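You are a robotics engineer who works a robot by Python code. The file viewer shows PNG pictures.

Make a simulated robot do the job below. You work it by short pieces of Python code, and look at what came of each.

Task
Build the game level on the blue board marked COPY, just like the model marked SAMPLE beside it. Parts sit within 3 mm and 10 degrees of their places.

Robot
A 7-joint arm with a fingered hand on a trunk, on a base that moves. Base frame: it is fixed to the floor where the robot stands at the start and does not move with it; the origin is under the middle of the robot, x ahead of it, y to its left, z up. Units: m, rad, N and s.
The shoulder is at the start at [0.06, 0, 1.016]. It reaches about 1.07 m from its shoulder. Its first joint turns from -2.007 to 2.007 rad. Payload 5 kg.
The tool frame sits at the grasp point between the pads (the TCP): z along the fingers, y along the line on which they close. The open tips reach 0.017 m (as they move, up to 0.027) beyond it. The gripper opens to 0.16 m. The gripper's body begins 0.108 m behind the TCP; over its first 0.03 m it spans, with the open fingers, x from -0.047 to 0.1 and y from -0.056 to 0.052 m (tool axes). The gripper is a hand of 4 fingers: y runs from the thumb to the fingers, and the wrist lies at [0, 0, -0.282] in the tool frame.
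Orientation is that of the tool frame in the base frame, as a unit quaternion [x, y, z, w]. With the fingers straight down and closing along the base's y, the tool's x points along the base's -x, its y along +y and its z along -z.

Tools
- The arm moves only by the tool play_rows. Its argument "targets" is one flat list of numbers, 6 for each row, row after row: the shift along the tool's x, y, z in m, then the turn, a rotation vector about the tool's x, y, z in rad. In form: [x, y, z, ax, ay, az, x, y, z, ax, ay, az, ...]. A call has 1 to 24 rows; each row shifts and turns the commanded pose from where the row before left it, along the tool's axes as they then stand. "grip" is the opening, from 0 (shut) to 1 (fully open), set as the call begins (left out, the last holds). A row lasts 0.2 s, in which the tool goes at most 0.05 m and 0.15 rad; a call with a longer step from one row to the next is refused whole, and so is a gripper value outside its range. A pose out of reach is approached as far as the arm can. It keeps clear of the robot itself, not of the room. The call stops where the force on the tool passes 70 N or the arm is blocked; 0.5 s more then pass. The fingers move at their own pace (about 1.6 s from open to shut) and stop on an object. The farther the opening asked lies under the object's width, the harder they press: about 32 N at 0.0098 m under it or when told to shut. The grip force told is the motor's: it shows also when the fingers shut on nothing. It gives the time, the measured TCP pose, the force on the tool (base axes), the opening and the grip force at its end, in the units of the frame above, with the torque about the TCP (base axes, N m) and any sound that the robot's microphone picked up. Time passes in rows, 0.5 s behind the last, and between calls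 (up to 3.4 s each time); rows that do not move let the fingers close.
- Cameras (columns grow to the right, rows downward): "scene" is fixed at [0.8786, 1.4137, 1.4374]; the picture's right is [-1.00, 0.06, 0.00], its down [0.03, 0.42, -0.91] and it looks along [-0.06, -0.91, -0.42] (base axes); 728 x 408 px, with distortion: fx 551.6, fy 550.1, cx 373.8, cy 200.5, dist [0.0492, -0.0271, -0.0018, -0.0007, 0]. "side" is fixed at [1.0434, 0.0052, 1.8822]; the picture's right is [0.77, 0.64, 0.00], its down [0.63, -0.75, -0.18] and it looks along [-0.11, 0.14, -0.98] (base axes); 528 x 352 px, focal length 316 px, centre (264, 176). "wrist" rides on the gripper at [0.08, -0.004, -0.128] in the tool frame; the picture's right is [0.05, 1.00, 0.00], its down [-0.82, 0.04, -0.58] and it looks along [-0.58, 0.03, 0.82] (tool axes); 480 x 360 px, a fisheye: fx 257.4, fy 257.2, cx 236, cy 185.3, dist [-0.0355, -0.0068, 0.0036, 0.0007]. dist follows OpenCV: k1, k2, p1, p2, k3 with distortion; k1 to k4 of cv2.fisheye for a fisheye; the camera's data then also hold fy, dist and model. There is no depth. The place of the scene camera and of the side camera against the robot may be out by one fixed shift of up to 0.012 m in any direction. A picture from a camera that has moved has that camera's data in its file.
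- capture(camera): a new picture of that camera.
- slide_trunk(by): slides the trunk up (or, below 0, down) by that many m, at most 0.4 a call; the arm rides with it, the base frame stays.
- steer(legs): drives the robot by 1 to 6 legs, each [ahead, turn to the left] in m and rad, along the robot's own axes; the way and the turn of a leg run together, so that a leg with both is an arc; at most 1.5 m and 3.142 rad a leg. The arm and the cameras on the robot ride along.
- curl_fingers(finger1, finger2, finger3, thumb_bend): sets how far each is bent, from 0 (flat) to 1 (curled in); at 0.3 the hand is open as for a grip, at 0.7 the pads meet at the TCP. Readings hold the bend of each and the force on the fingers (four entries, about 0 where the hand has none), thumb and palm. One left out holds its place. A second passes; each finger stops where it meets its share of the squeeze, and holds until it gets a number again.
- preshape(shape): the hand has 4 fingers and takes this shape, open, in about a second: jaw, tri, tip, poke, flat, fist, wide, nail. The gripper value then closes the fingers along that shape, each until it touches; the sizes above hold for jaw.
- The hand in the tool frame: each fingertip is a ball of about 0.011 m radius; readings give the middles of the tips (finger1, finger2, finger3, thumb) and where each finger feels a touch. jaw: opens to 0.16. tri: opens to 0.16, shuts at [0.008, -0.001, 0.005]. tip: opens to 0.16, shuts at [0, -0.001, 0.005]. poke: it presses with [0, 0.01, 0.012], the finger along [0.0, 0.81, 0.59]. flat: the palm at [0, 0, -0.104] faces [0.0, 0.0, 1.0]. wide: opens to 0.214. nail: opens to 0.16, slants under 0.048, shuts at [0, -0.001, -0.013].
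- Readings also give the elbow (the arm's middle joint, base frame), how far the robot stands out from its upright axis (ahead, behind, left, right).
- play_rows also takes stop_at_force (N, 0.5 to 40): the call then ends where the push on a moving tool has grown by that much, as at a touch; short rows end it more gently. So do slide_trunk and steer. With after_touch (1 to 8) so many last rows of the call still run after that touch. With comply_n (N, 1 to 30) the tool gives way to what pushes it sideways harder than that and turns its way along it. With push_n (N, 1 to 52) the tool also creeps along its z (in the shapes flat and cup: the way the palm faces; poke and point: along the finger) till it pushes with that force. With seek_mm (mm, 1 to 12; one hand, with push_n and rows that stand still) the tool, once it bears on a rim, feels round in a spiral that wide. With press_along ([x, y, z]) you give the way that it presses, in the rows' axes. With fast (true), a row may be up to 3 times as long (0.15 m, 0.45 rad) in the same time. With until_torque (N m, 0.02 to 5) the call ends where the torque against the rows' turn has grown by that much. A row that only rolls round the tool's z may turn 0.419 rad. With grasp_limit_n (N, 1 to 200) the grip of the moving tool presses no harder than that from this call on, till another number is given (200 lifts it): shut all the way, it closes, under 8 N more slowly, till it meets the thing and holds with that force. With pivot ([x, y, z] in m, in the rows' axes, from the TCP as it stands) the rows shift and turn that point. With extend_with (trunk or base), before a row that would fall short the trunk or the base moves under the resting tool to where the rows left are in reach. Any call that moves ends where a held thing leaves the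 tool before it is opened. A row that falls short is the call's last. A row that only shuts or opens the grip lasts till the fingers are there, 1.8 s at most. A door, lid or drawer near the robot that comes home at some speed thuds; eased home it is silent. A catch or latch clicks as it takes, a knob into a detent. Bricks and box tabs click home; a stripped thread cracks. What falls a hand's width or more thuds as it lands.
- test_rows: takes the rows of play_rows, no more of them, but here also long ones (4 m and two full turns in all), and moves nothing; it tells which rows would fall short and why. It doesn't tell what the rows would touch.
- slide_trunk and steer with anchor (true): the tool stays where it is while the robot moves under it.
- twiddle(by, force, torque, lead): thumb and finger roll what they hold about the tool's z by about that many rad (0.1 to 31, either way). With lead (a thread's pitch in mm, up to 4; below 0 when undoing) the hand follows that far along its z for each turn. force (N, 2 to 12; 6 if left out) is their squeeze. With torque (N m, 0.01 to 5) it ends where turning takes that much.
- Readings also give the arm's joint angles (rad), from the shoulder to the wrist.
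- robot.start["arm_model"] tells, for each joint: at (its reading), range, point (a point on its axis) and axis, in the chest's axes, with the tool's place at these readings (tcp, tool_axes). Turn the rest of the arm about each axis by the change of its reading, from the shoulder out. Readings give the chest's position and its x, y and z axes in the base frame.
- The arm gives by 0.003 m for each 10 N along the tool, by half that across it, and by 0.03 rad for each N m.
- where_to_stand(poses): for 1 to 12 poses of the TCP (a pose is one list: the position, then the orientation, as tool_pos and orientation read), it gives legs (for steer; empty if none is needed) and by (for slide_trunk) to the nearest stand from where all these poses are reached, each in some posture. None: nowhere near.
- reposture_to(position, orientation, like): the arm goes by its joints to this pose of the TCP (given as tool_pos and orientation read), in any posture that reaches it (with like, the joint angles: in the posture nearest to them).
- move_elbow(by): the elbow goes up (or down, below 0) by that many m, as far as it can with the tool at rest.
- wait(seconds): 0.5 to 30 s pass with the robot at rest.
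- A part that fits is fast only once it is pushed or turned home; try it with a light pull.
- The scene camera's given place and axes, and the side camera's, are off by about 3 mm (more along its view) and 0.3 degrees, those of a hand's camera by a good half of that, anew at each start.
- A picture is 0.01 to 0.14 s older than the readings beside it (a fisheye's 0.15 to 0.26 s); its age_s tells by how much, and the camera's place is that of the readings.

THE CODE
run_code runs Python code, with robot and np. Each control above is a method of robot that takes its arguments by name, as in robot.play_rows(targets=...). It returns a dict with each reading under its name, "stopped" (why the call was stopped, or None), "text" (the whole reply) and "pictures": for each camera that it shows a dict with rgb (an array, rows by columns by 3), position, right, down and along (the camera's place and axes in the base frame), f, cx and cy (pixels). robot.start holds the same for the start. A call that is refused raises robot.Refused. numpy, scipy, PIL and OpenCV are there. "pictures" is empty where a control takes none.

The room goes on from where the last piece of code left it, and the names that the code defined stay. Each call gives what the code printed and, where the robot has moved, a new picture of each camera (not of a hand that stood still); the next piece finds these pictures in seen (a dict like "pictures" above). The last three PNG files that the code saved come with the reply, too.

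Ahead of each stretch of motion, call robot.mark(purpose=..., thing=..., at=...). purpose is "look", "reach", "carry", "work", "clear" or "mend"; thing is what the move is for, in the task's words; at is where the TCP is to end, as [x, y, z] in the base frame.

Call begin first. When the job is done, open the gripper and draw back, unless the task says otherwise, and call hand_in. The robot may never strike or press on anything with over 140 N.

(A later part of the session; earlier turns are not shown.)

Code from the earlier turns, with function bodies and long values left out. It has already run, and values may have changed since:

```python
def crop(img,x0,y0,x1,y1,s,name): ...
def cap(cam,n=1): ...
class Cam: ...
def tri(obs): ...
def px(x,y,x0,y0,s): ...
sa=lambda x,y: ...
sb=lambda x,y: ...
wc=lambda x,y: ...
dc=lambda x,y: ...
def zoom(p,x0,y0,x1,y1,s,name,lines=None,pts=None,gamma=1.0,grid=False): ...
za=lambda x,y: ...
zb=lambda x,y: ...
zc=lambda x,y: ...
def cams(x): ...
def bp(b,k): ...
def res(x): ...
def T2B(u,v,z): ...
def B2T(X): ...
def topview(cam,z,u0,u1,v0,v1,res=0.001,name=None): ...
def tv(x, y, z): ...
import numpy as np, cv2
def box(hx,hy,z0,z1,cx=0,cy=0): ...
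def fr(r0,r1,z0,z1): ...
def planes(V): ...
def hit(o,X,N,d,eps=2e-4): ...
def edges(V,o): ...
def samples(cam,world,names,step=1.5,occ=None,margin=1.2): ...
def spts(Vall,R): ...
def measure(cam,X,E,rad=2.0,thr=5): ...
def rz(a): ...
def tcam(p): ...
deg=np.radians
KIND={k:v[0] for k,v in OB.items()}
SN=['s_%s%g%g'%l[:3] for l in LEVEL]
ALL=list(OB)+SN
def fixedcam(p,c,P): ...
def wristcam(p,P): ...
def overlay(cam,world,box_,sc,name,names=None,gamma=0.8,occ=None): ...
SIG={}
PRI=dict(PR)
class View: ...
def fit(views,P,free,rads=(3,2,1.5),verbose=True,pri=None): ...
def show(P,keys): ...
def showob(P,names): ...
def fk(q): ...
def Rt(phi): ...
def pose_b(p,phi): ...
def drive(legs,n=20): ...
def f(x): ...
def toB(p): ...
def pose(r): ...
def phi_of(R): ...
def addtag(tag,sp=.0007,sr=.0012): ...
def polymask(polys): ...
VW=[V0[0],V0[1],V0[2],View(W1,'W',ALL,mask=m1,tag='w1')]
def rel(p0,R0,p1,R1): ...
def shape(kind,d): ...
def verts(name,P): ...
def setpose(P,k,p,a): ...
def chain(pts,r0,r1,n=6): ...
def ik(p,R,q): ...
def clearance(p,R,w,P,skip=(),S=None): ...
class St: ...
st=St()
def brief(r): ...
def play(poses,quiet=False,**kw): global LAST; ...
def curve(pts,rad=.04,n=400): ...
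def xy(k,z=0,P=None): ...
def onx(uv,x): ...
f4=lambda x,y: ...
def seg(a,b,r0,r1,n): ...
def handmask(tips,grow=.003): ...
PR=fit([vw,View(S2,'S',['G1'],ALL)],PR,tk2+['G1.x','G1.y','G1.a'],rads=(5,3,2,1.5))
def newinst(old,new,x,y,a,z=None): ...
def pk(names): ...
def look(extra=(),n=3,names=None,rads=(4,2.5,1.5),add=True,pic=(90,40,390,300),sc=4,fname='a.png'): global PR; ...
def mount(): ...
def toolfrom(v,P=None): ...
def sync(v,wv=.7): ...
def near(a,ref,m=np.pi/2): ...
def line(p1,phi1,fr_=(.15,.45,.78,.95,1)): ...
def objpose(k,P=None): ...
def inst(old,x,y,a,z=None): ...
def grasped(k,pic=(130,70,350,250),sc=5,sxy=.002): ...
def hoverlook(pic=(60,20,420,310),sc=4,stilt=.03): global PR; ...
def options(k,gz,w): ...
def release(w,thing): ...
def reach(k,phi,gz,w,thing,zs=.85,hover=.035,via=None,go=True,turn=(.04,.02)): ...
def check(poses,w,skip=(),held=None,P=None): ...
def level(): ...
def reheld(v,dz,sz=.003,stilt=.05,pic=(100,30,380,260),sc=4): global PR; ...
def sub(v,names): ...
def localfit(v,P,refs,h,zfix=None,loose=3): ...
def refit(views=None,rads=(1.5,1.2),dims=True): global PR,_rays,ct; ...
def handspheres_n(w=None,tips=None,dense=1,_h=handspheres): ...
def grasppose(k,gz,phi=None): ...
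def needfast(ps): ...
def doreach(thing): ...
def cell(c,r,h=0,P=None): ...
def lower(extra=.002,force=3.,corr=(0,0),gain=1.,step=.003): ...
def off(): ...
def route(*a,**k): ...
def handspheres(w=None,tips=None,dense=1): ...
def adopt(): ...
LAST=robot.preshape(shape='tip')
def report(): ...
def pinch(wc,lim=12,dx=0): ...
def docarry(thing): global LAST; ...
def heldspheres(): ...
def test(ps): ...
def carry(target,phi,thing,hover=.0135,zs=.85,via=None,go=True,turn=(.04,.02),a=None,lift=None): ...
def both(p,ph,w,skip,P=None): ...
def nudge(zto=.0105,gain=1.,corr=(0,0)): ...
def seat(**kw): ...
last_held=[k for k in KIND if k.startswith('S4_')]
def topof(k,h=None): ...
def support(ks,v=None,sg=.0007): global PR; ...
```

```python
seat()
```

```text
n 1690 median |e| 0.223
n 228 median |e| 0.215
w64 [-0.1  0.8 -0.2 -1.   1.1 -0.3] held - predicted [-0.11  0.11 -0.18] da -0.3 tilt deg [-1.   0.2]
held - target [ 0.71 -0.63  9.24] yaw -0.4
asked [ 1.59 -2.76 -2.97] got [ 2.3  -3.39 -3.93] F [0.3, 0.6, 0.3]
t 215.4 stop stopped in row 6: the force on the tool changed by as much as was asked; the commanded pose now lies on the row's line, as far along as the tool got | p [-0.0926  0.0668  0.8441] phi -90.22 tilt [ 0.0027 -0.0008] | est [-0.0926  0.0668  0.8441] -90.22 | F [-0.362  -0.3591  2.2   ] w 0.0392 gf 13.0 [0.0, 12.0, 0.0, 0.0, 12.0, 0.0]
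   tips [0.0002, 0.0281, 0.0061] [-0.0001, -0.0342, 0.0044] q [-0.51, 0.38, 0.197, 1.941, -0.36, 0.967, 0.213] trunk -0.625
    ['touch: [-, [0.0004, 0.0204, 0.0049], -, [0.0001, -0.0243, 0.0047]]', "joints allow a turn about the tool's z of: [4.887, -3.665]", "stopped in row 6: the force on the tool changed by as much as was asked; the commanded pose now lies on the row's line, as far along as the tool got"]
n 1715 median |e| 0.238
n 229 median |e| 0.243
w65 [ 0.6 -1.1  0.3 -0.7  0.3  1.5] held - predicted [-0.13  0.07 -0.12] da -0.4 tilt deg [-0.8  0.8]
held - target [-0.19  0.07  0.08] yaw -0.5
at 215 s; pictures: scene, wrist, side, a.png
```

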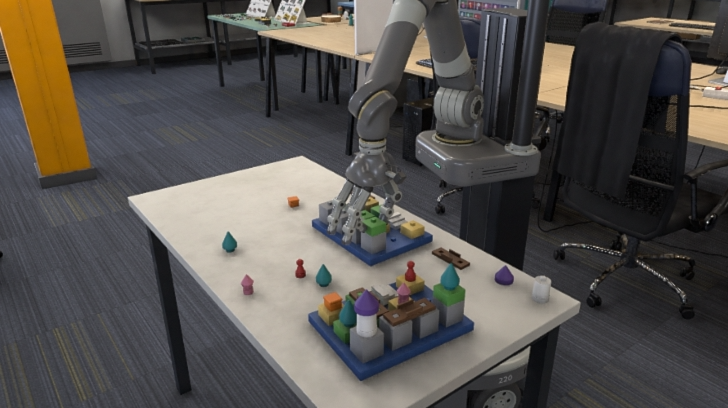

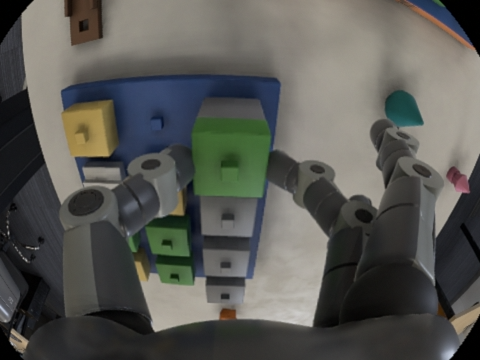

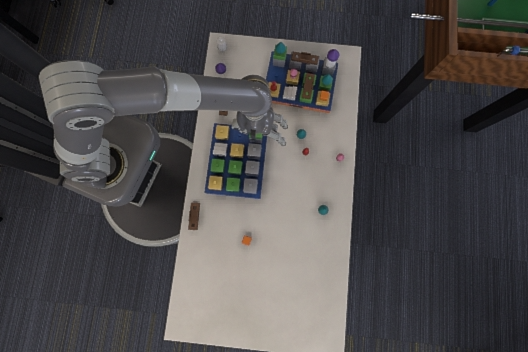

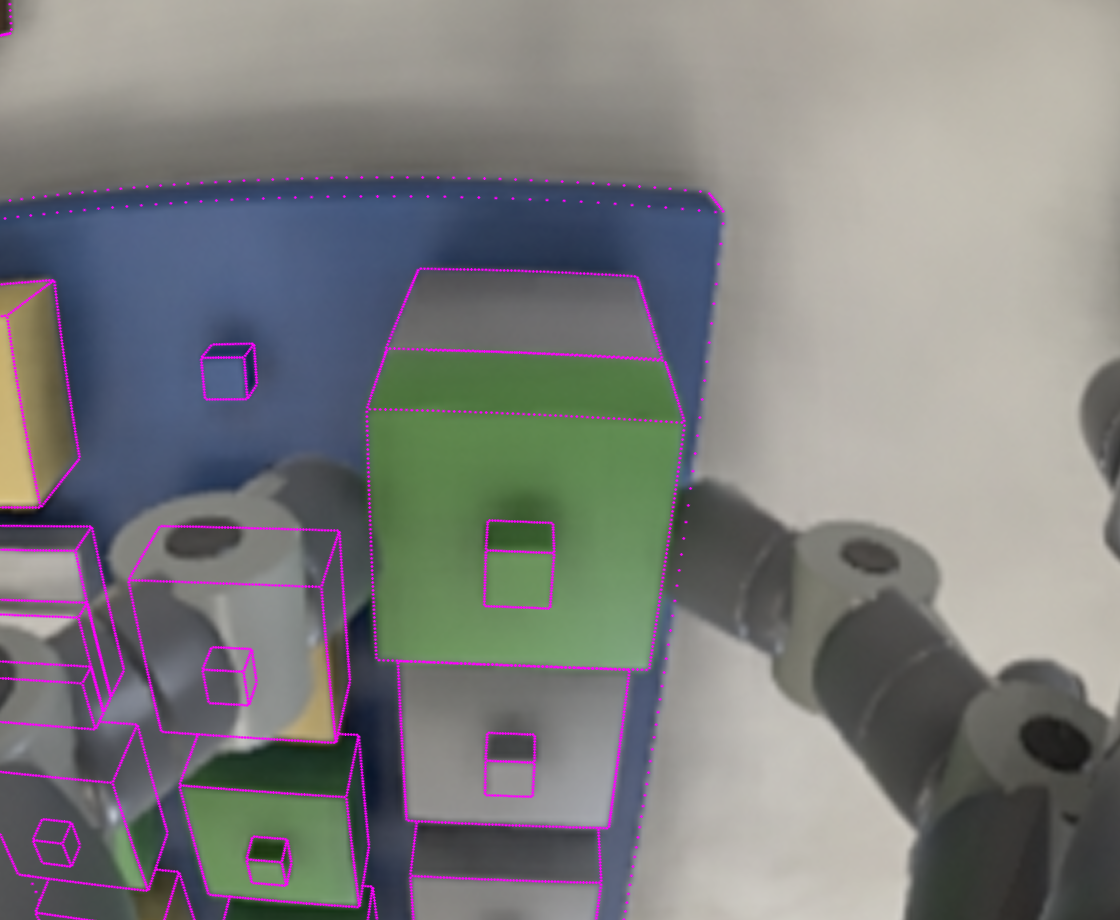

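```python
import copy as _c
def world_with(pl):
    P=dict(PR)
    for k,(p,a) in pl.items():
        P[k+'.x'],P[k+'.y'],P[k+'.z'],P[k+'.a'],P[k+'.rx'],P[k+'.ry']=p[0],p[1],p[2],a,0,0
    return P
ca=PR['copy.a']
FIN={'br1':(cell(1.5,2,.048),ca),'br2':(cell(2,.5,.024),ca+np.pi/2),'pink':(cell(1,1,.024),0),'tree2':(cell(3,1,.024),0),'chest':(cell(3,0,.024),ca),'red':(cell(0,0,.024),0),'tree1':(cell(0,2,.072),0),'tower':(cell(3,2,.048),ca),'roof':(cell(3,2,.096),0)}
def scan(k,gz,w,before,phis):
    P=world_with({j:FIN[j] for j in before}); print('--',k,'after',before)
    sup=[j for j in ALL if j not in SN and j not in('table','copy','sample') and j!=k and np.linalg.norm(xy(j,0,P)[:2]-FIN[k][0][:2])<.035]
    for ph in phis: print('  ',both(FIN[k][0]+[0,0,gz+.005],deg(ph),w,(k,)+tuple(sup),P))
for k in('br1','br2'): options(k,.0155,.048)
scan('br1',.0155,.046,[],[-90]); scan('br1',.0155,.046,['pink'],[-90])
scan('br2',.0155,.046,['br1'],[0,-180]); scan('br2',.0155,.046,['br1','pink'],[0,-180])
scan('pink',.019,.038,['br1','br2'],range(-270,91,15))
scan('pink',.019,.038,[],range(-270,91,30))
```

```text
br1  -178: -12 Y3_28 / -16 copy
br1   -88: 12 sample / 36 sample
br1     2: -1 roof / 13 roof
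br1    92: 76 copy / 69 copy
br2  -178: 35 copy / 39 copy
br2   -88: 42 copy / 40 copy
br2     2: 3 copy / -10 copy
br2    92: 70 copy / 69 copy
-- br1 after []
     -90: 25 Y1_23 / 27 Y1_23
-- br1 after ['pink']
     -90: 19 pink / 23 pink
-- br2 after ['br1']
       0: 3 G1b_4 / 6 Y3_28
    -180: 2 stairs_19 / 8 Y2_14
-- br2 after ['br1', 'pink']
       0: 3 G1b_4 / 1 pink
    -180: 2 stairs_19 / 8 Y2_14
-- pink after ['br1', 'br2']
    -270: -6 br1 / -4 br1
    -255: -6 br1 / -3 br1
    -240: -3 br1 / -0 br1
    -225: -8 G4_61 / -3 G4_61
    -210: -1 G4_61 / 0 br2
    -195: 5 br2 / -3 br2
    -180: 7 S1_44 / 1 S1_44
    -165: -1 S1_44 / -11 S2_48
    -150: 4 S1_44 / -16 S2_48
    -135: -1 br1 / -10 br1
    -120: -8 br1 / -16 S2_48
    -105: -12 br1 / -11 br1
     -90: -9 br1 / -7 br1
     -75: -9 br1 / -19 G4_61
     -60: -8 G4_61 / -21 G4_61
     -45: -7 G4_61 / -14 G4_61
     -30: -8 G4_61 / -22 G4_61
     -15: 1 G4_61 / -20 G4_61
       0: 6 G2_33 / -4 G4_61
      15: 6 G2_33 / 8 Y3_28
      30: 7 br1 / 2 Y3_28
      45: -1 br1 / 1 br1
      60: -8 br1 / -4 br1
      75: -12 br1 / -6 br1
      90: -6 br1 / -4 br1
-- pink after []
    -270: -6 S3_52 / 0 S3_52
    -240: -1 S3_52 / 2 G3_39
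    -210: -1 G4_61 / 2 G3_39
    -180: 7 S1_44 / 1 S1_44
    -150: 4 S1_44 / -16 S2_48
    -120: -2 S3_52 / -16 S2_48
     -90: -6 S3_52 / -5 G4_61
     -60: -8 G4_61 / -21 G4_61
     -30: -8 G4_61 / -22 G4_61
       0: 6 G2_33 / -4 G4_61
      30: 7 G2_33 / 2 Y3_28
      60: -1 S3_52 / 2 S3_52
      90: -6 S3_52 / 0 S3_52
at 215 s; pictures: none, as the robot has not moved
```

```python
release(.058,'green block'); st.off=np.zeros(2)
reach('br1',-88,.0158,.048,'bridge',zs=.892,hover=.035,go=False); test(st.ps); print(np.array([q[0] for q in st.ps]).round(3))
```

```text
t 216.9 stop None | p [-0.0926  0.0667  0.8437] phi -90.22 tilt [ 0.0027 -0.0008] | est [-0.0927  0.0664  0.8432] -90.17 | F [ 0.7168 -1.0845 -1.1   ] w 0.0571 gf 0.0 [0.0, 0.1, 0.1, 0.0, 0.0, 0.1]
   tips [0.0002, 0.0386, 0.0075] [0.0005, -0.0419, 0.004] q [-0.51, 0.38, 0.197, 1.941, -0.36, 0.967, 0.213] trunk -0.625
    ['mean force: [0.21, 0.04, 0.81]', "joints allow a turn about the tool's z of: [4.887, -3.665]"]
idle [0.0304, 0.1236, -0.0136]
13 rows; clear mm: 1:G4_62 7:G4_62 18 24 34 55 68 56 46 36 27 27 27
phi -88.23829730465357
every row is in reach
fingertips at the last pose, as now bent (base frame): [[0.705, 0.37, 0.82], [0.653, 0.296, 0.799], [0.738, 0.32, 0.818], [0.588, 0.249, 0.802]]
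[[-0.093  0.066  0.853]
 [-0.095  0.064  0.871]
 [-0.107  0.051  0.889]
 [-0.129  0.027  0.892]
 [-0.156 -0.003  0.892]
 [-0.184 -0.033  0.892]
 [-0.21  -0.061  0.885]
 [-0.219 -0.071  0.857]
 [-0.219 -0.072  0.832]
 [-0.219 -0.072  0.815]
 [-0.219 -0.072  0.806]
 [-0.219 -0.072  0.806]
 [-0.219 -0.072  0.806]]
at 217 s; pictures: scene, wrist, side
```

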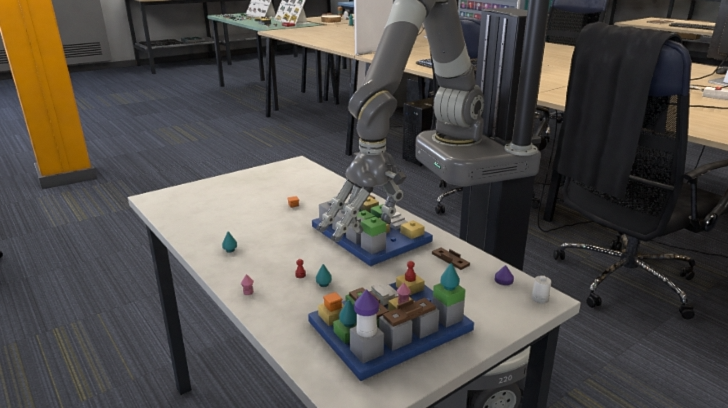

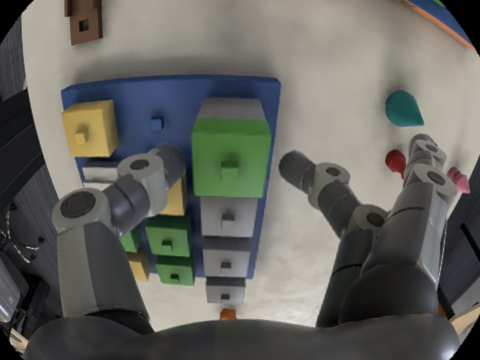

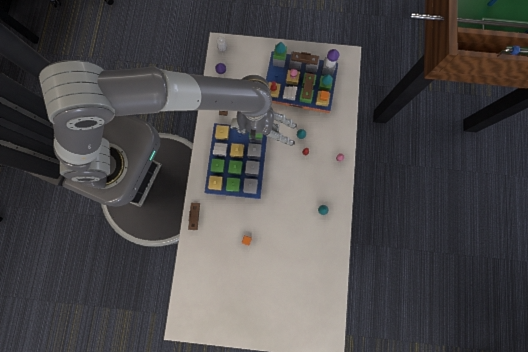

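```python
reach('br1',-88,.0158,.058,'bridge',zs=.892,hover=.03)
zoom(st.v.p,150,20,330,260,5,'b.png')
```

```text
13 rows; clear mm: 6:G4_62 11:G4_62 21 27 35 56 69 54 44 34 26 26 26
phi -88.23829730465357
t 219.7 stop None | p [-0.2204 -0.0704  0.8001] phi -88.53 tilt [ 0.0027 -0.0008] | est [-0.2196 -0.0712  0.8006] -88.24 | F [ 1.3878  0.2719 -0.6   ] w 0.0571 gf 0.0 [0.1, 0.0, 0.0, 0.0, 0.0, 0.0]
   tips [0.0002, 0.0386, 0.0075] [0.0005, -0.0419, 0.004] q [-0.794, 0.368, 0.307, 2.119, -0.384, 0.787, 0.695] trunk -0.625
    ['mean force: [-0.09, 0.32, -0.06]', "joints allow a turn about the tool's z of: [3.142, -4.189]"]
n 1260 median |e| 0.295
w66 [ 0.7  0.1 -1.9 -3.4 -4.2  0.5]
shift [-1.2154 -0.0403] -0.2
at 220 s; pictures: scene, wrist, side, a.png, b.png
```

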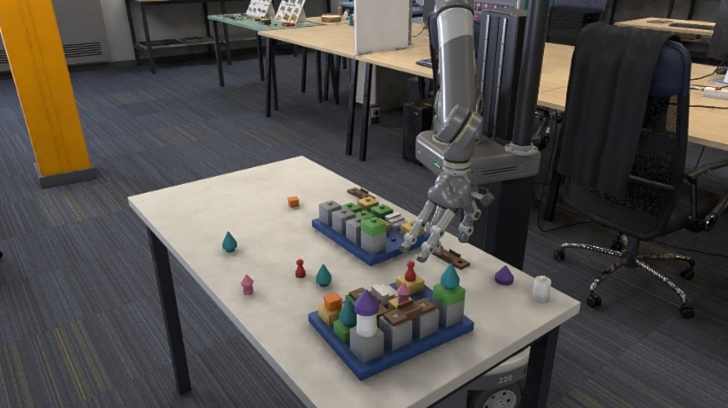

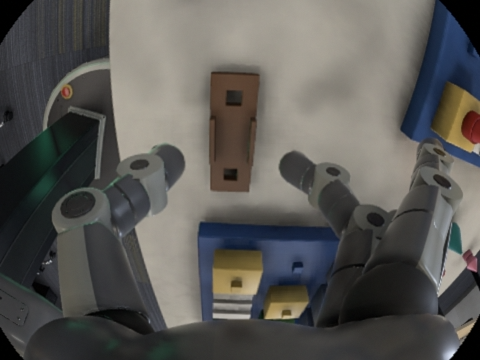

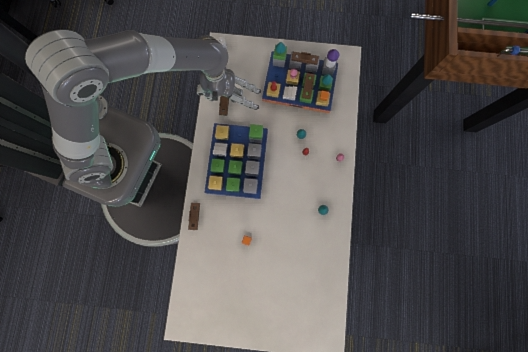

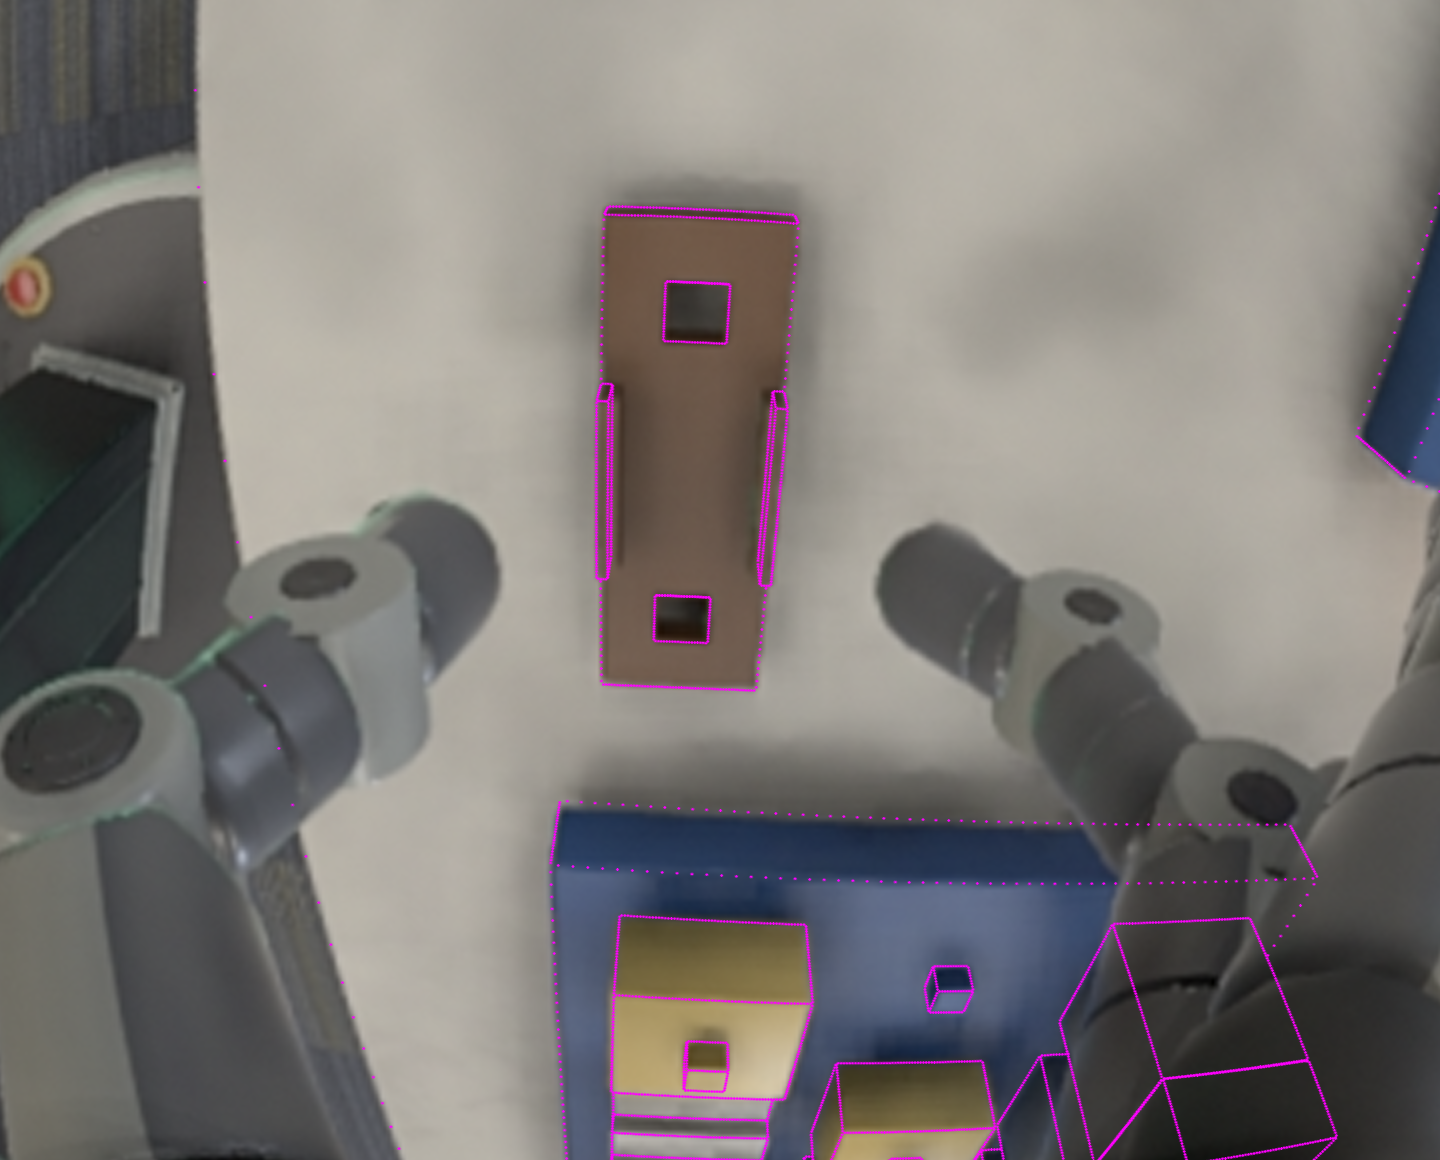

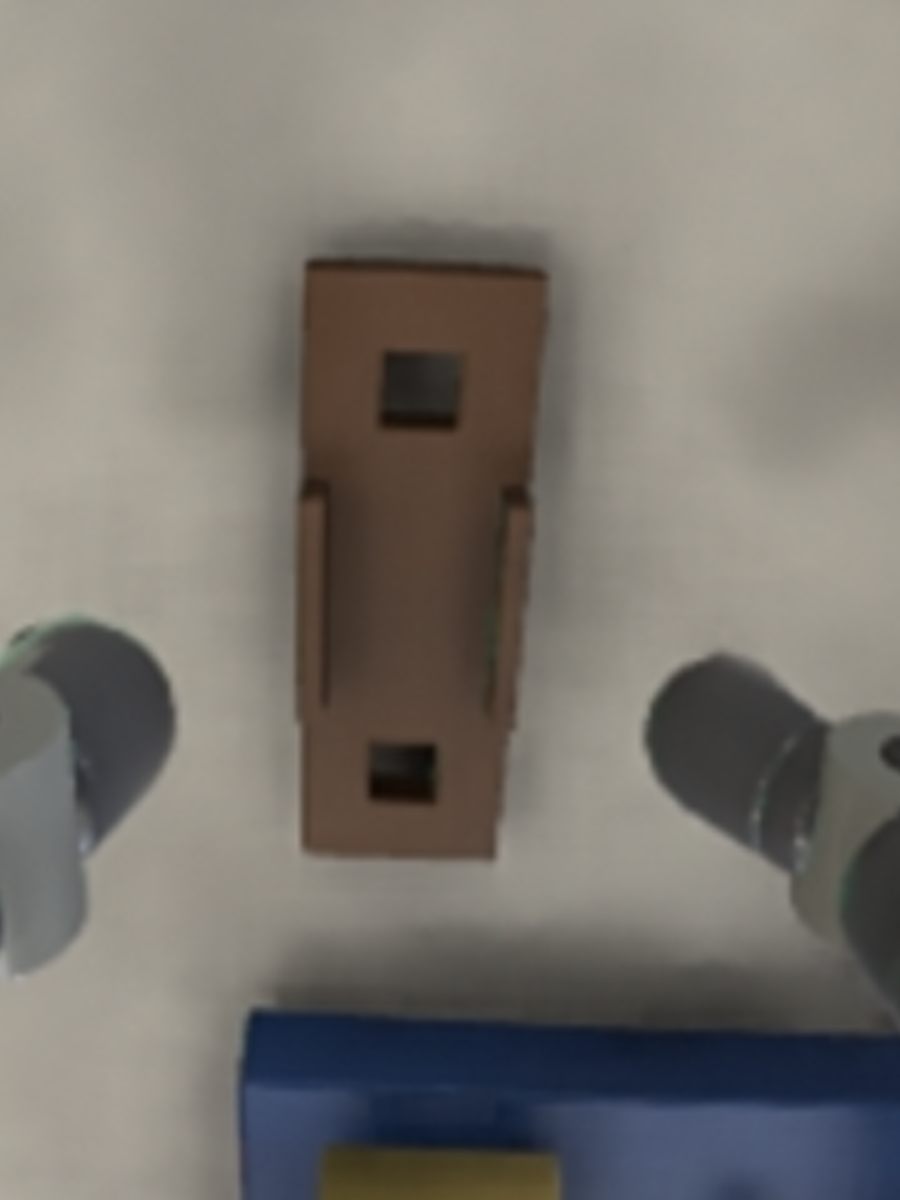

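```python
PR['rt']=PRI['rt']=.003; SIG['rt']=.001
print({k:(PRI.get(k),SIG.get(k)) for k in('bl','bb','bt','rl','rt','rz','hw')})
vs=[View(v.p,'W',['br1'],[k for k in v.present],mask=v.mask,tag=v.tag) for v in VW if v.c=='W' and 'br1' in v.names]
P2=fit(vs,PR,pk(['br1'])+['bl','bb','bt','rl','rt','rz','hw'],rads=(2,1.5)); show(P2,['bl','bb','bt','rl','rt','rz','hw']); print({k:round(x*1000,2) for k,x in fit.sd.items()},len(vs))
overlay(st.v.cam(P2),{k:verts(k,P2) for k in ['br1']},(180,50,290,210),7,'a.png')
print(xy('br1',0,P2)-xy('br1'), st.p, toolfrom(st.v)[0])
```

```text
{'bl': (0.048, 0.004), 'bb': (0.016, 0.004), 'bt': (0.006, 0.004), 'rl': (0.017, 0.004), 'rt': (0.003, 0.001), 'rz': (0.012, 0.004), 'hw': (0.0055, 0.002)}
n 2351 median |e| 0.158
bl=48.2  bb=16.0  bt=7.5  rl=18.1  rt=3.5  rz=15.9  hw=5.5
{'br1.x': np.float64(0.03), 'br1.y': np.float64(0.02), 'br1.a': np.float64(0.78), 'bl': np.float64(0.04), 'bb': np.float64(0.02), 'bt': np.float64(0.05), 'rl': np.float64(0.08), 'rt': np.float64(0.05), 'rz': np.float64(0.09), 'hw': np.float64(0.03)} 54
[0.0007 0.0001 0.    ] [-0.22   -0.0716  0.7991] [-0.2202 -0.0718  0.7984]
at 220 s; pictures: a.png
```

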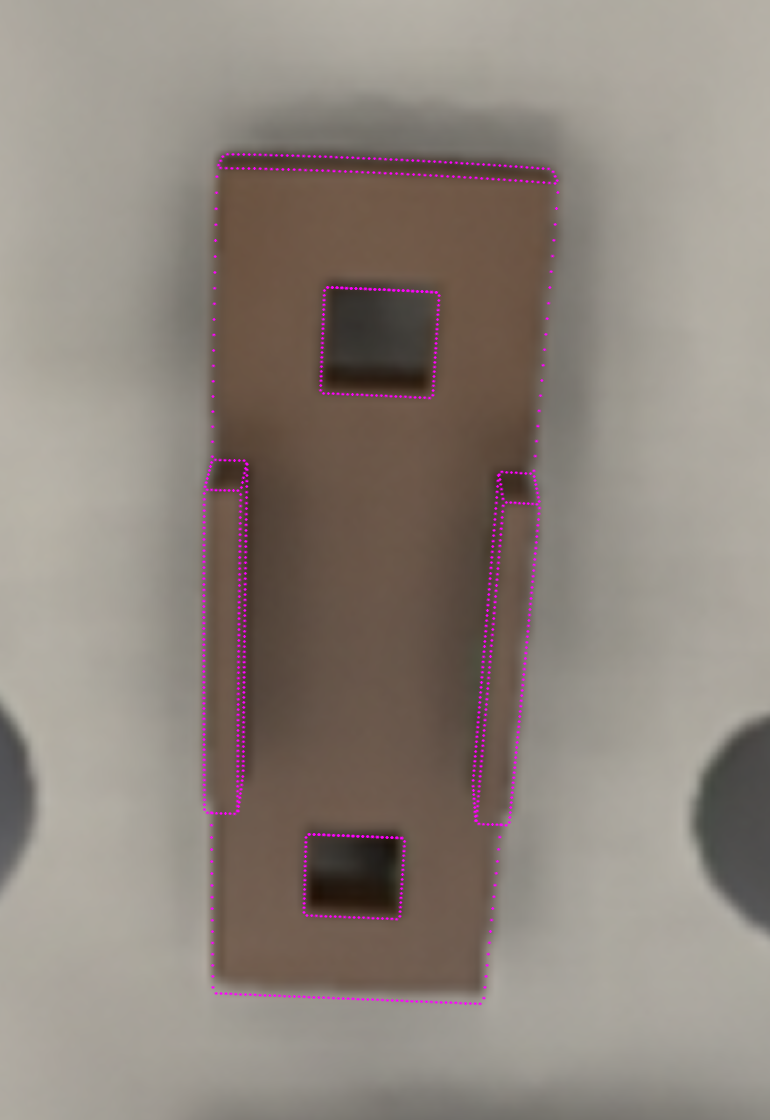

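```python
for k,x in dict(bl=.048,bb=.016,bt=.0079,rl=.018,rt=.0035,rz=.016,hw=.0055).items(): PR[k]=PRI[k]=x
PR=fit([View(st.v.p,'W',['br1'],ALL,mask=st.v.mask,tag=st.v.tag)],PR,pk(['br1']),rads=(2,1.5))
def pinch_low(lim=12,dx=0,force=2.5):
    g,ph=grasppose(st.k,st.gz,st.gphi if KIND[st.k] in('tree','pink','red','roof') else near(PR[st.k+'.a'],st.phi))
    cy=(LAST['fingertips'][1][1]+LAST['fingertips'][3][1])/2; g=g+Rt(ph)@[dx,-(cy+.001)/2,0]
    ps=line(g,ph); check(ps,st.w,skip=(st.k,)); r=play(ps,stop_at_force=force)
    r=play([(st.p,st.phi)],w=0,grasp_limit_n=lim); print('idle',r['fingertips'][0])
st.gz=.0153; pinch_low(12); grasped('br1',pic=(130,40,350,260))
```

```text
n 438 median |e| 0.238
5 rows; clear mm: 26 23 16 12 11:sample
t 221.3 stop None | p [-0.2191 -0.0706  0.7714] phi -88.53 tilt [ 0.001  -0.0018] | est [-0.2203 -0.0712  0.7703] -88.40 | F [-0.1646  0.4721 -0.3   ] w 0.0571 gf 0.1 [0.0, 0.0, 0.1, 0.0, 0.0, 0.0]
   tips [0.0002, 0.0386, 0.0075] [0.0005, -0.0419, 0.004] q [-0.812, 0.428, 0.288, 2.128, -0.394, 0.71, 0.742] trunk -0.625
    ["joints allow a turn about the tool's z of: [3.142, -4.189]"]
t 223.2 stop None | p [-0.2192 -0.0705  0.7715] phi -88.53 tilt [ 0.0027 -0.0008] | est [-0.2203 -0.0712  0.7703] -88.40 | F [-0.4435  0.0572  0.    ] w 0.0265 gf 12.5 [0.1, 10.9, 0.0, 0.0, 11.0, 0.1]
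   tips [-0.0001, 0.0225, 0.0063] [0.0004, -0.0272, 0.0032] q [-0.812, 0.426, 0.288, 2.128, -0.394, 0.71, 0.742] trunk -0.625
    ['mean force: [0.08, -0.16, -0.1]', 'touch: [-, [0.0004, 0.0151, 0.0053], -, [-0.0001, -0.0168, 0.0046]]', "joints allow a turn about the tool's z of: [3.142, -4.189]"]
idle [0.0295, 0.1105, -0.0044]
n 867 median |e| 0.312
w67 [-0.5  0.9 -1.3 -1.5 -2.4  0.7]
moved by pinch [ 0.3252 -0.5251] -0.0 deg in tool [ 0.648  -1.4306 20.657 ] da 90.0
at 223 s; pictures: scene, wrist, side, a.png
```

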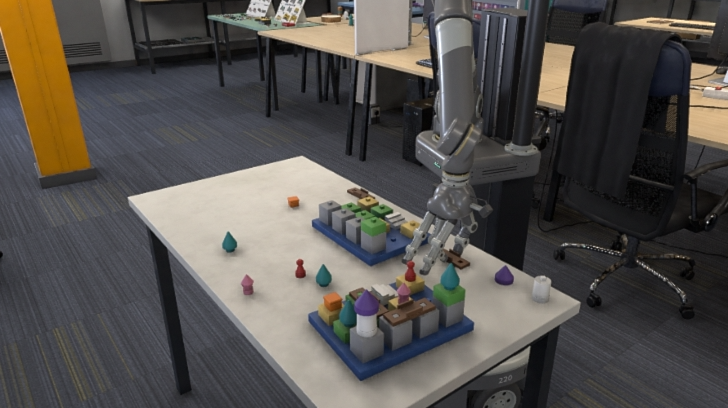

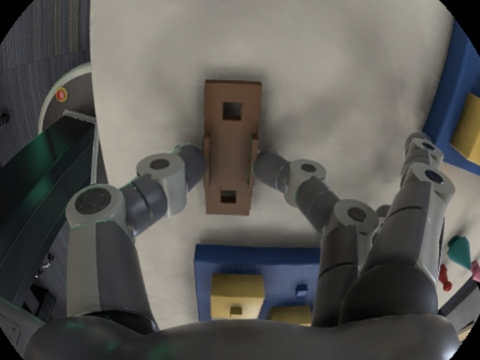

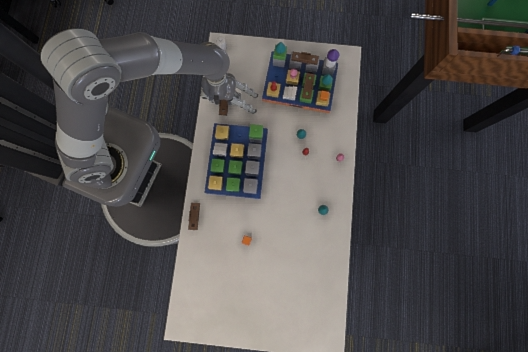

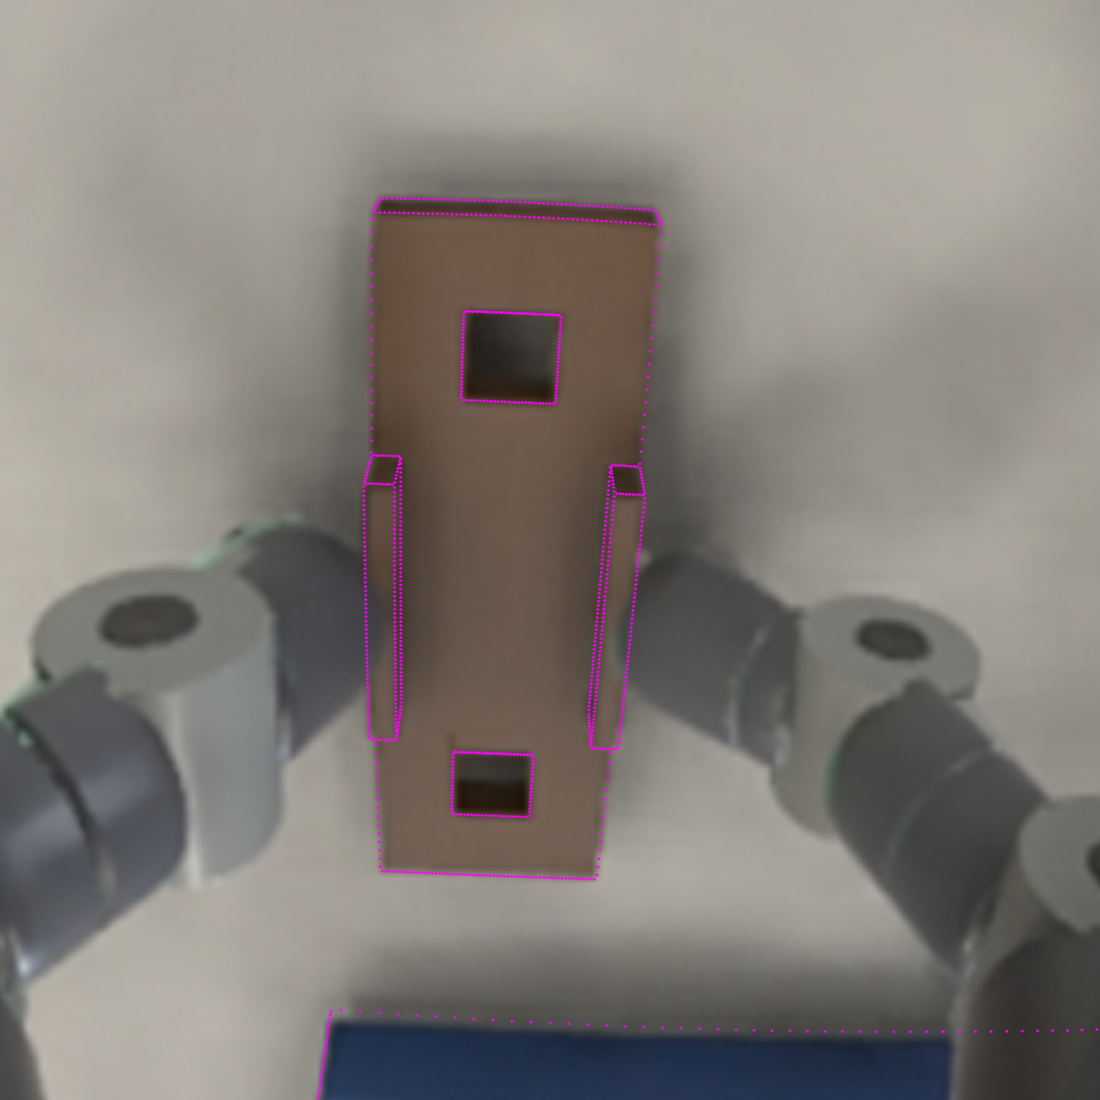

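```python
refit(); report()
def span(k1,k2):
    a,b=topof(k1),topof(k2); return (a+b)/2,np.arctan2(*(b-a)[1::-1]),np.linalg.norm((b-a)[:2])
t,a,L=span('S3_52','S2_48'); print(t,cell(1.5,2,.048),np.degrees(a),L)
show(PR,['bl','bb','bt','rl','rt','rz','hw'])
```

```text
n 70716 median |e| 0.209
zt=750.0  BT=21.0  h1=23.1  h2=47.6  bw=21.7  sw=4.7  sh=8.0  pitch=62.0  BW=129.3  BD=99.5
W.0=2.3  W.1=0.5  W.2=0.2  W.3=-3.2  W.4=1.4  W.5=0.4
copy -0.0019 0.0026 -0.0 | 
G1b_4 [-1.4  1.2  1.8] 0.4 | Y2_14 [-0.3 -0.3  1.3] -0.1 | stairs_19 [-0.7  0.3  1.2] 0.2 | Y1_23 [-1.  -0.   1.1] -0.4 | Y3_28 [-0.7 -0.2  0.7] -0.4 | G2_33 [-1.   0.4  1.1] -0.2 | G3_39 [-0.3 -0.1  1. ] -0.2 | S1_44 [0.  0.4 0.6] 0.1 | S2_48 [ 0.5 -0.1  0.1] -0.5 | S3_52 [-0.2  0.2  0.2] -0.7 | S4_57 [ 0.3 -0.2  0.2] 0.2 | G4_62 [0. 0. 0.] 0.0 | 
[-0.0017  0.0646  0.8191] [-0.0019  0.0646  0.8192] -0.39843513399440267 0.06270434674241503
bl=47.9  bb=15.9  bt=7.7  rl=17.7  rt=3.5  rz=16.1  hw=5.4
at 223 s; pictures: none, as the robot has not moved
```

```python
carry(t,-90,'bridge',zs=.882,a=near(a,deg(-90)+st.da,np.pi),hover=.014,go=False); test(st.ps); print(np.array([q[0] for q in st.ps]).round(3))
```

```text
15 rows; clear mm: 14 23 33 46 48 26 19 21 17 12:G4_62 17 14 6:S3_52 6:S3_52 6:S3_52
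phi -90.4120241924 a -0.39843513399440267
at the seat:   -90: 10 S2_48 / 5 S2_48
every row is in reach
fingertips at the last pose, as now bent (base frame): [[0.933, 0.255, 0.859], [0.876, 0.18, 0.849], [0.966, 0.204, 0.858], [0.835, 0.153, 0.851]]
[[-0.22  -0.071  0.781]
 [-0.22  -0.071  0.799]
 [-0.22  -0.071  0.825]
 [-0.218 -0.07   0.858]
 [-0.193 -0.054  0.882]
 [-0.158 -0.032  0.882]
 [-0.123 -0.01   0.882]
 [-0.088  0.012  0.882]
 [-0.055  0.032  0.882]
 [-0.028  0.049  0.882]
 [-0.009  0.061  0.875]
 [-0.002  0.066  0.862]
 [-0.001  0.066  0.854]
 [-0.001  0.066  0.854]
 [-0.001  0.066  0.854]]
at 223 s; pictures: scene, wrist, side
```

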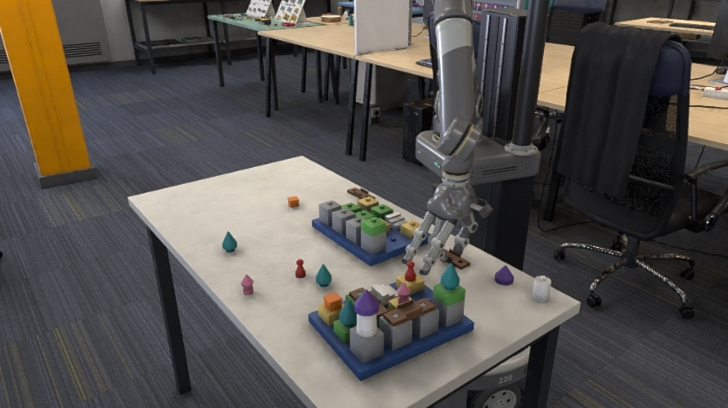

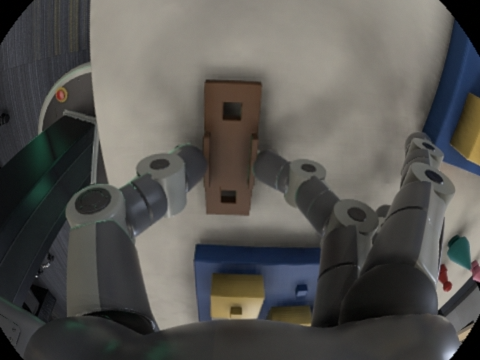

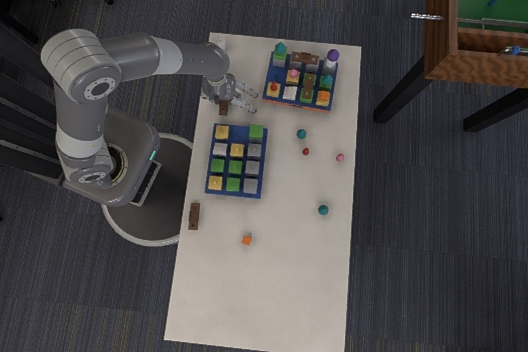

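```python
carry(t,-90,'bridge',zs=.887,a=near(a,deg(-90)+st.da,np.pi),hover=.014)
zoom(st.v.p,170,50,300,240,6,'b.png')
```

```text
16 rows; clear mm: 14 23 31 45 58 38 24 24 23 17 16 20 13 6:S3_52 6:S3_52 6:S3_52
phi -90.4120241924 a -0.39843513399440267
at the seat:   -90: 10 S2_48 / 5 S2_48
t 226.6 stop None | p [-0.0013  0.0653  0.8549] phi -90.38 tilt [ 0.0036 -0.0026] | est [-0.0011  0.0658  0.8541] -90.41 | F [-0.2518 -0.5537  0.5   ] w 0.0263 gf 12.2 [0.0, 11.0, 0.0, 0.0, 11.0, 0.1]
   tips [-0.0001, 0.0225, 0.0063] [0.0004, -0.0272, 0.0032] q [-0.37, 0.298, 0.143, 2.019, -0.316, 0.965, 0.0] trunk -0.625
    ['mean force: [-0.5, 0.23, 0.11]', 'touch: [-, [0.0002, 0.0153, 0.0063], -, [0.0002, -0.0171, 0.0043]]', "joints allow a turn about the tool's z of: [5.061, -3.491]"]
idle [0.0294, 0.0954, 0.0055]
n 2049 median |e| 0.244
n 389 median |e| 0.252
w68 [ 0.8 -0.6  0.7  1.1  1.5  1.2] held - predicted [ 0.01  0.35 -0.26] da -0.1 tilt deg [-0.7  0. ]
held - target [-0.54 -1.63 15.4 ] yaw 0.2
at 227 s; pictures: scene, wrist, side, a.png, b.png
```

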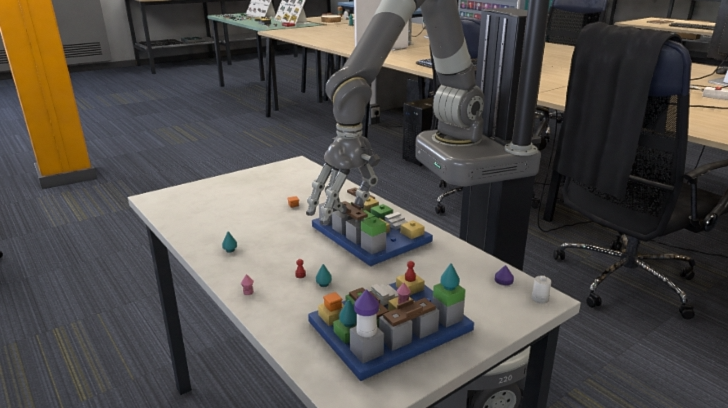

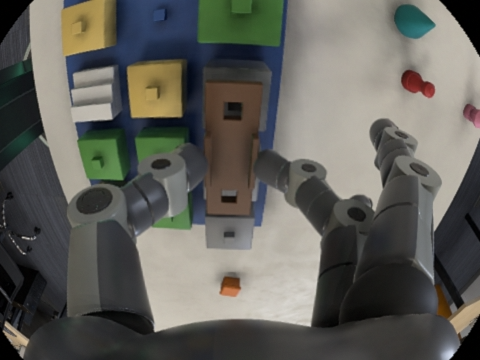

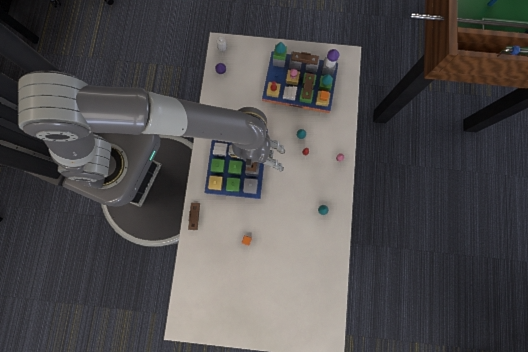

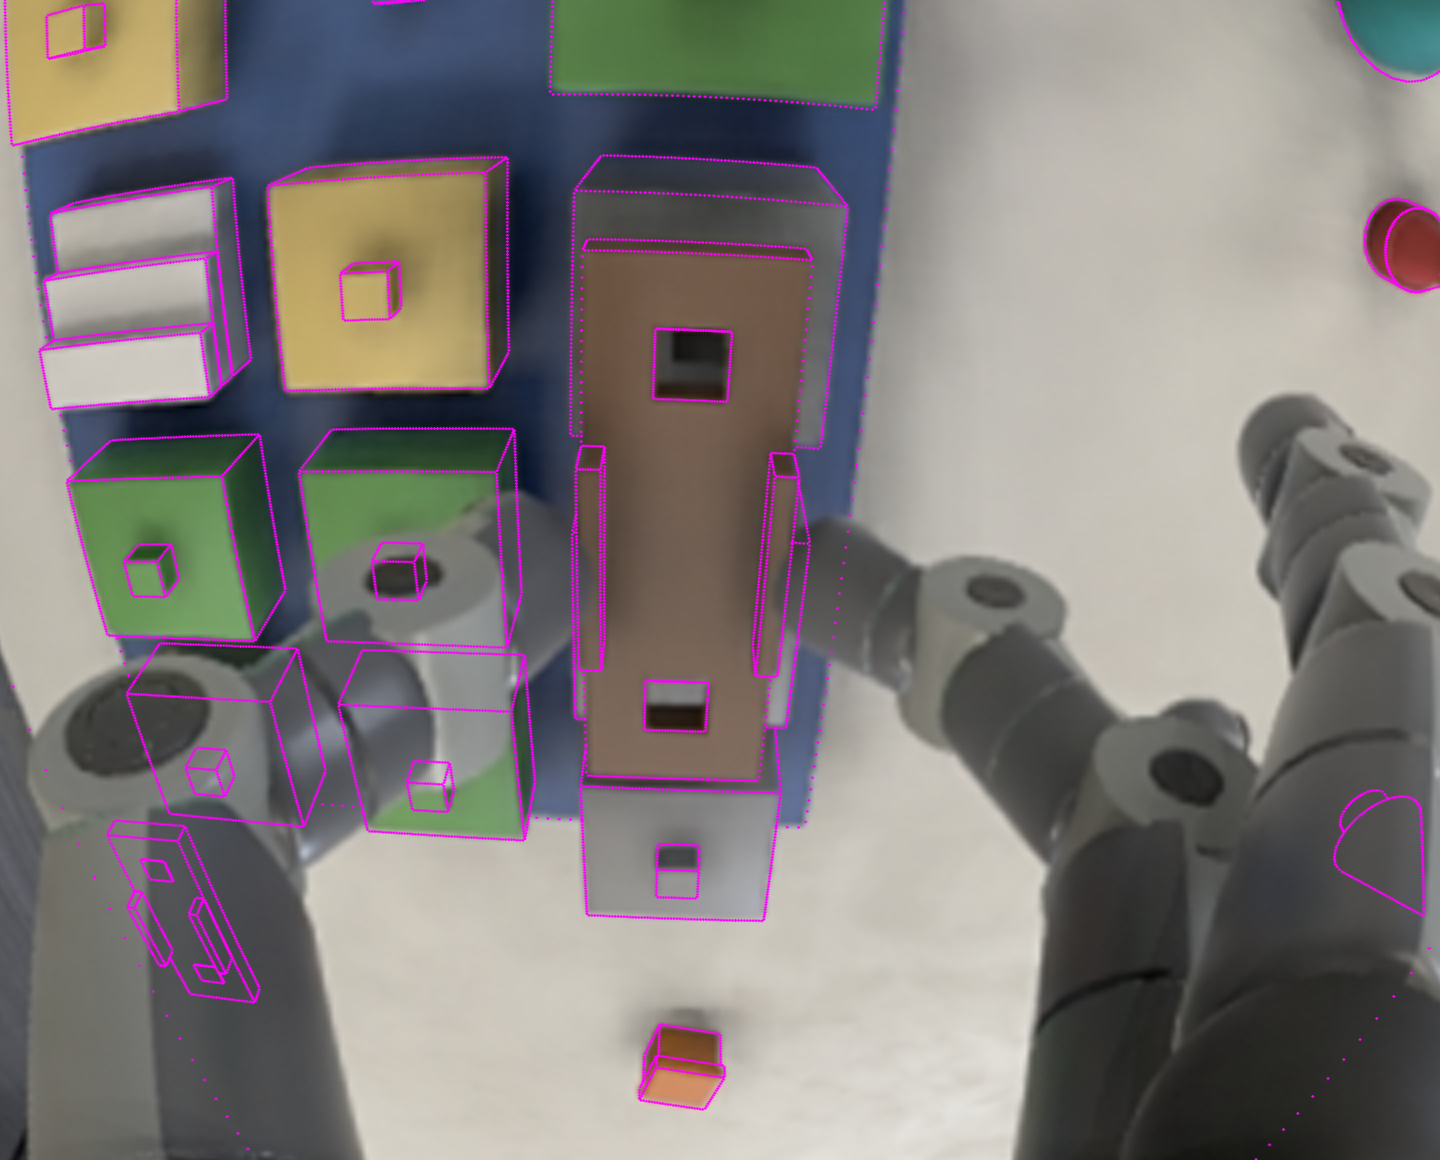

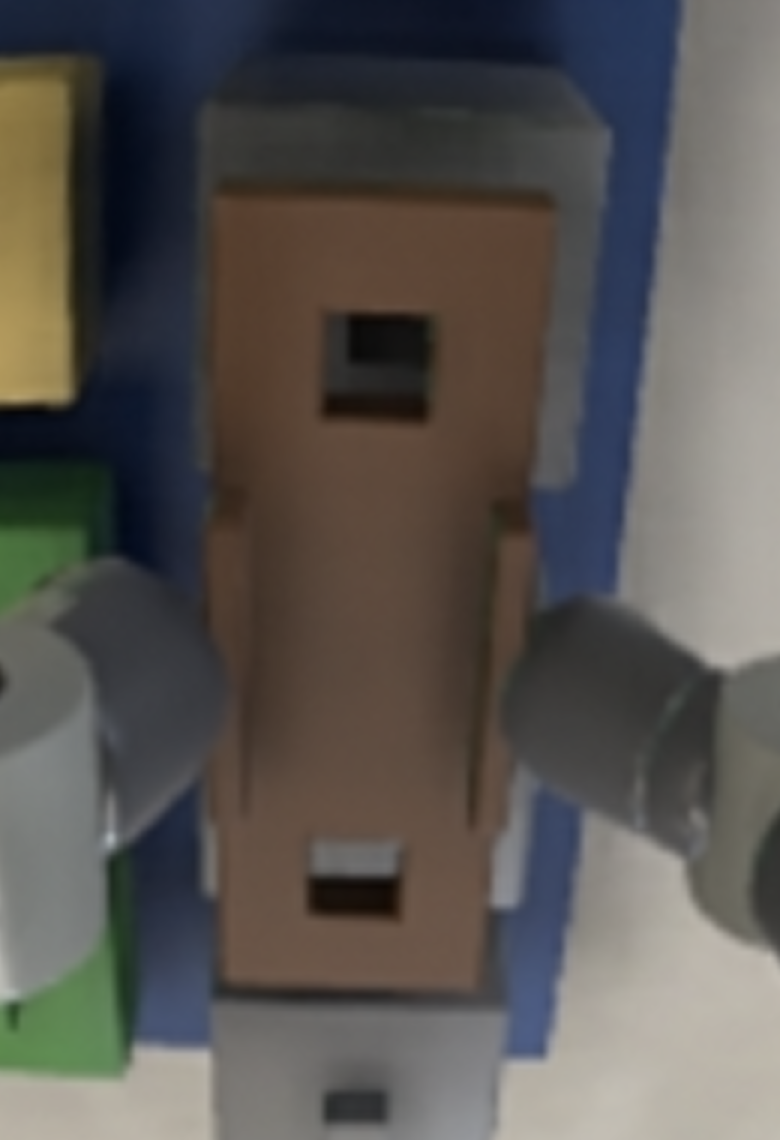

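```python
nudge(.0102); zoom(st.v.p,170,50,300,240,6,'b.png')
```

```text
n 2088 median |e| 0.229
n 380 median |e| 0.252
w69 [-0.7 -0.7 -0.4  2.1  1.   1.1] held - predicted [ 0.13  0.43 -0.54] da -0.3 tilt deg [-0.3 -0.2]
held - target [ 0.27  1.36 10.02] yaw -0.0
asked [ 0.54  1.63 -5.2 ] got [ 0.8   2.99 -5.39] F [0.3, 0.4, 0.2]
at 228 s; pictures: scene, wrist, side, a.png, b.png
```

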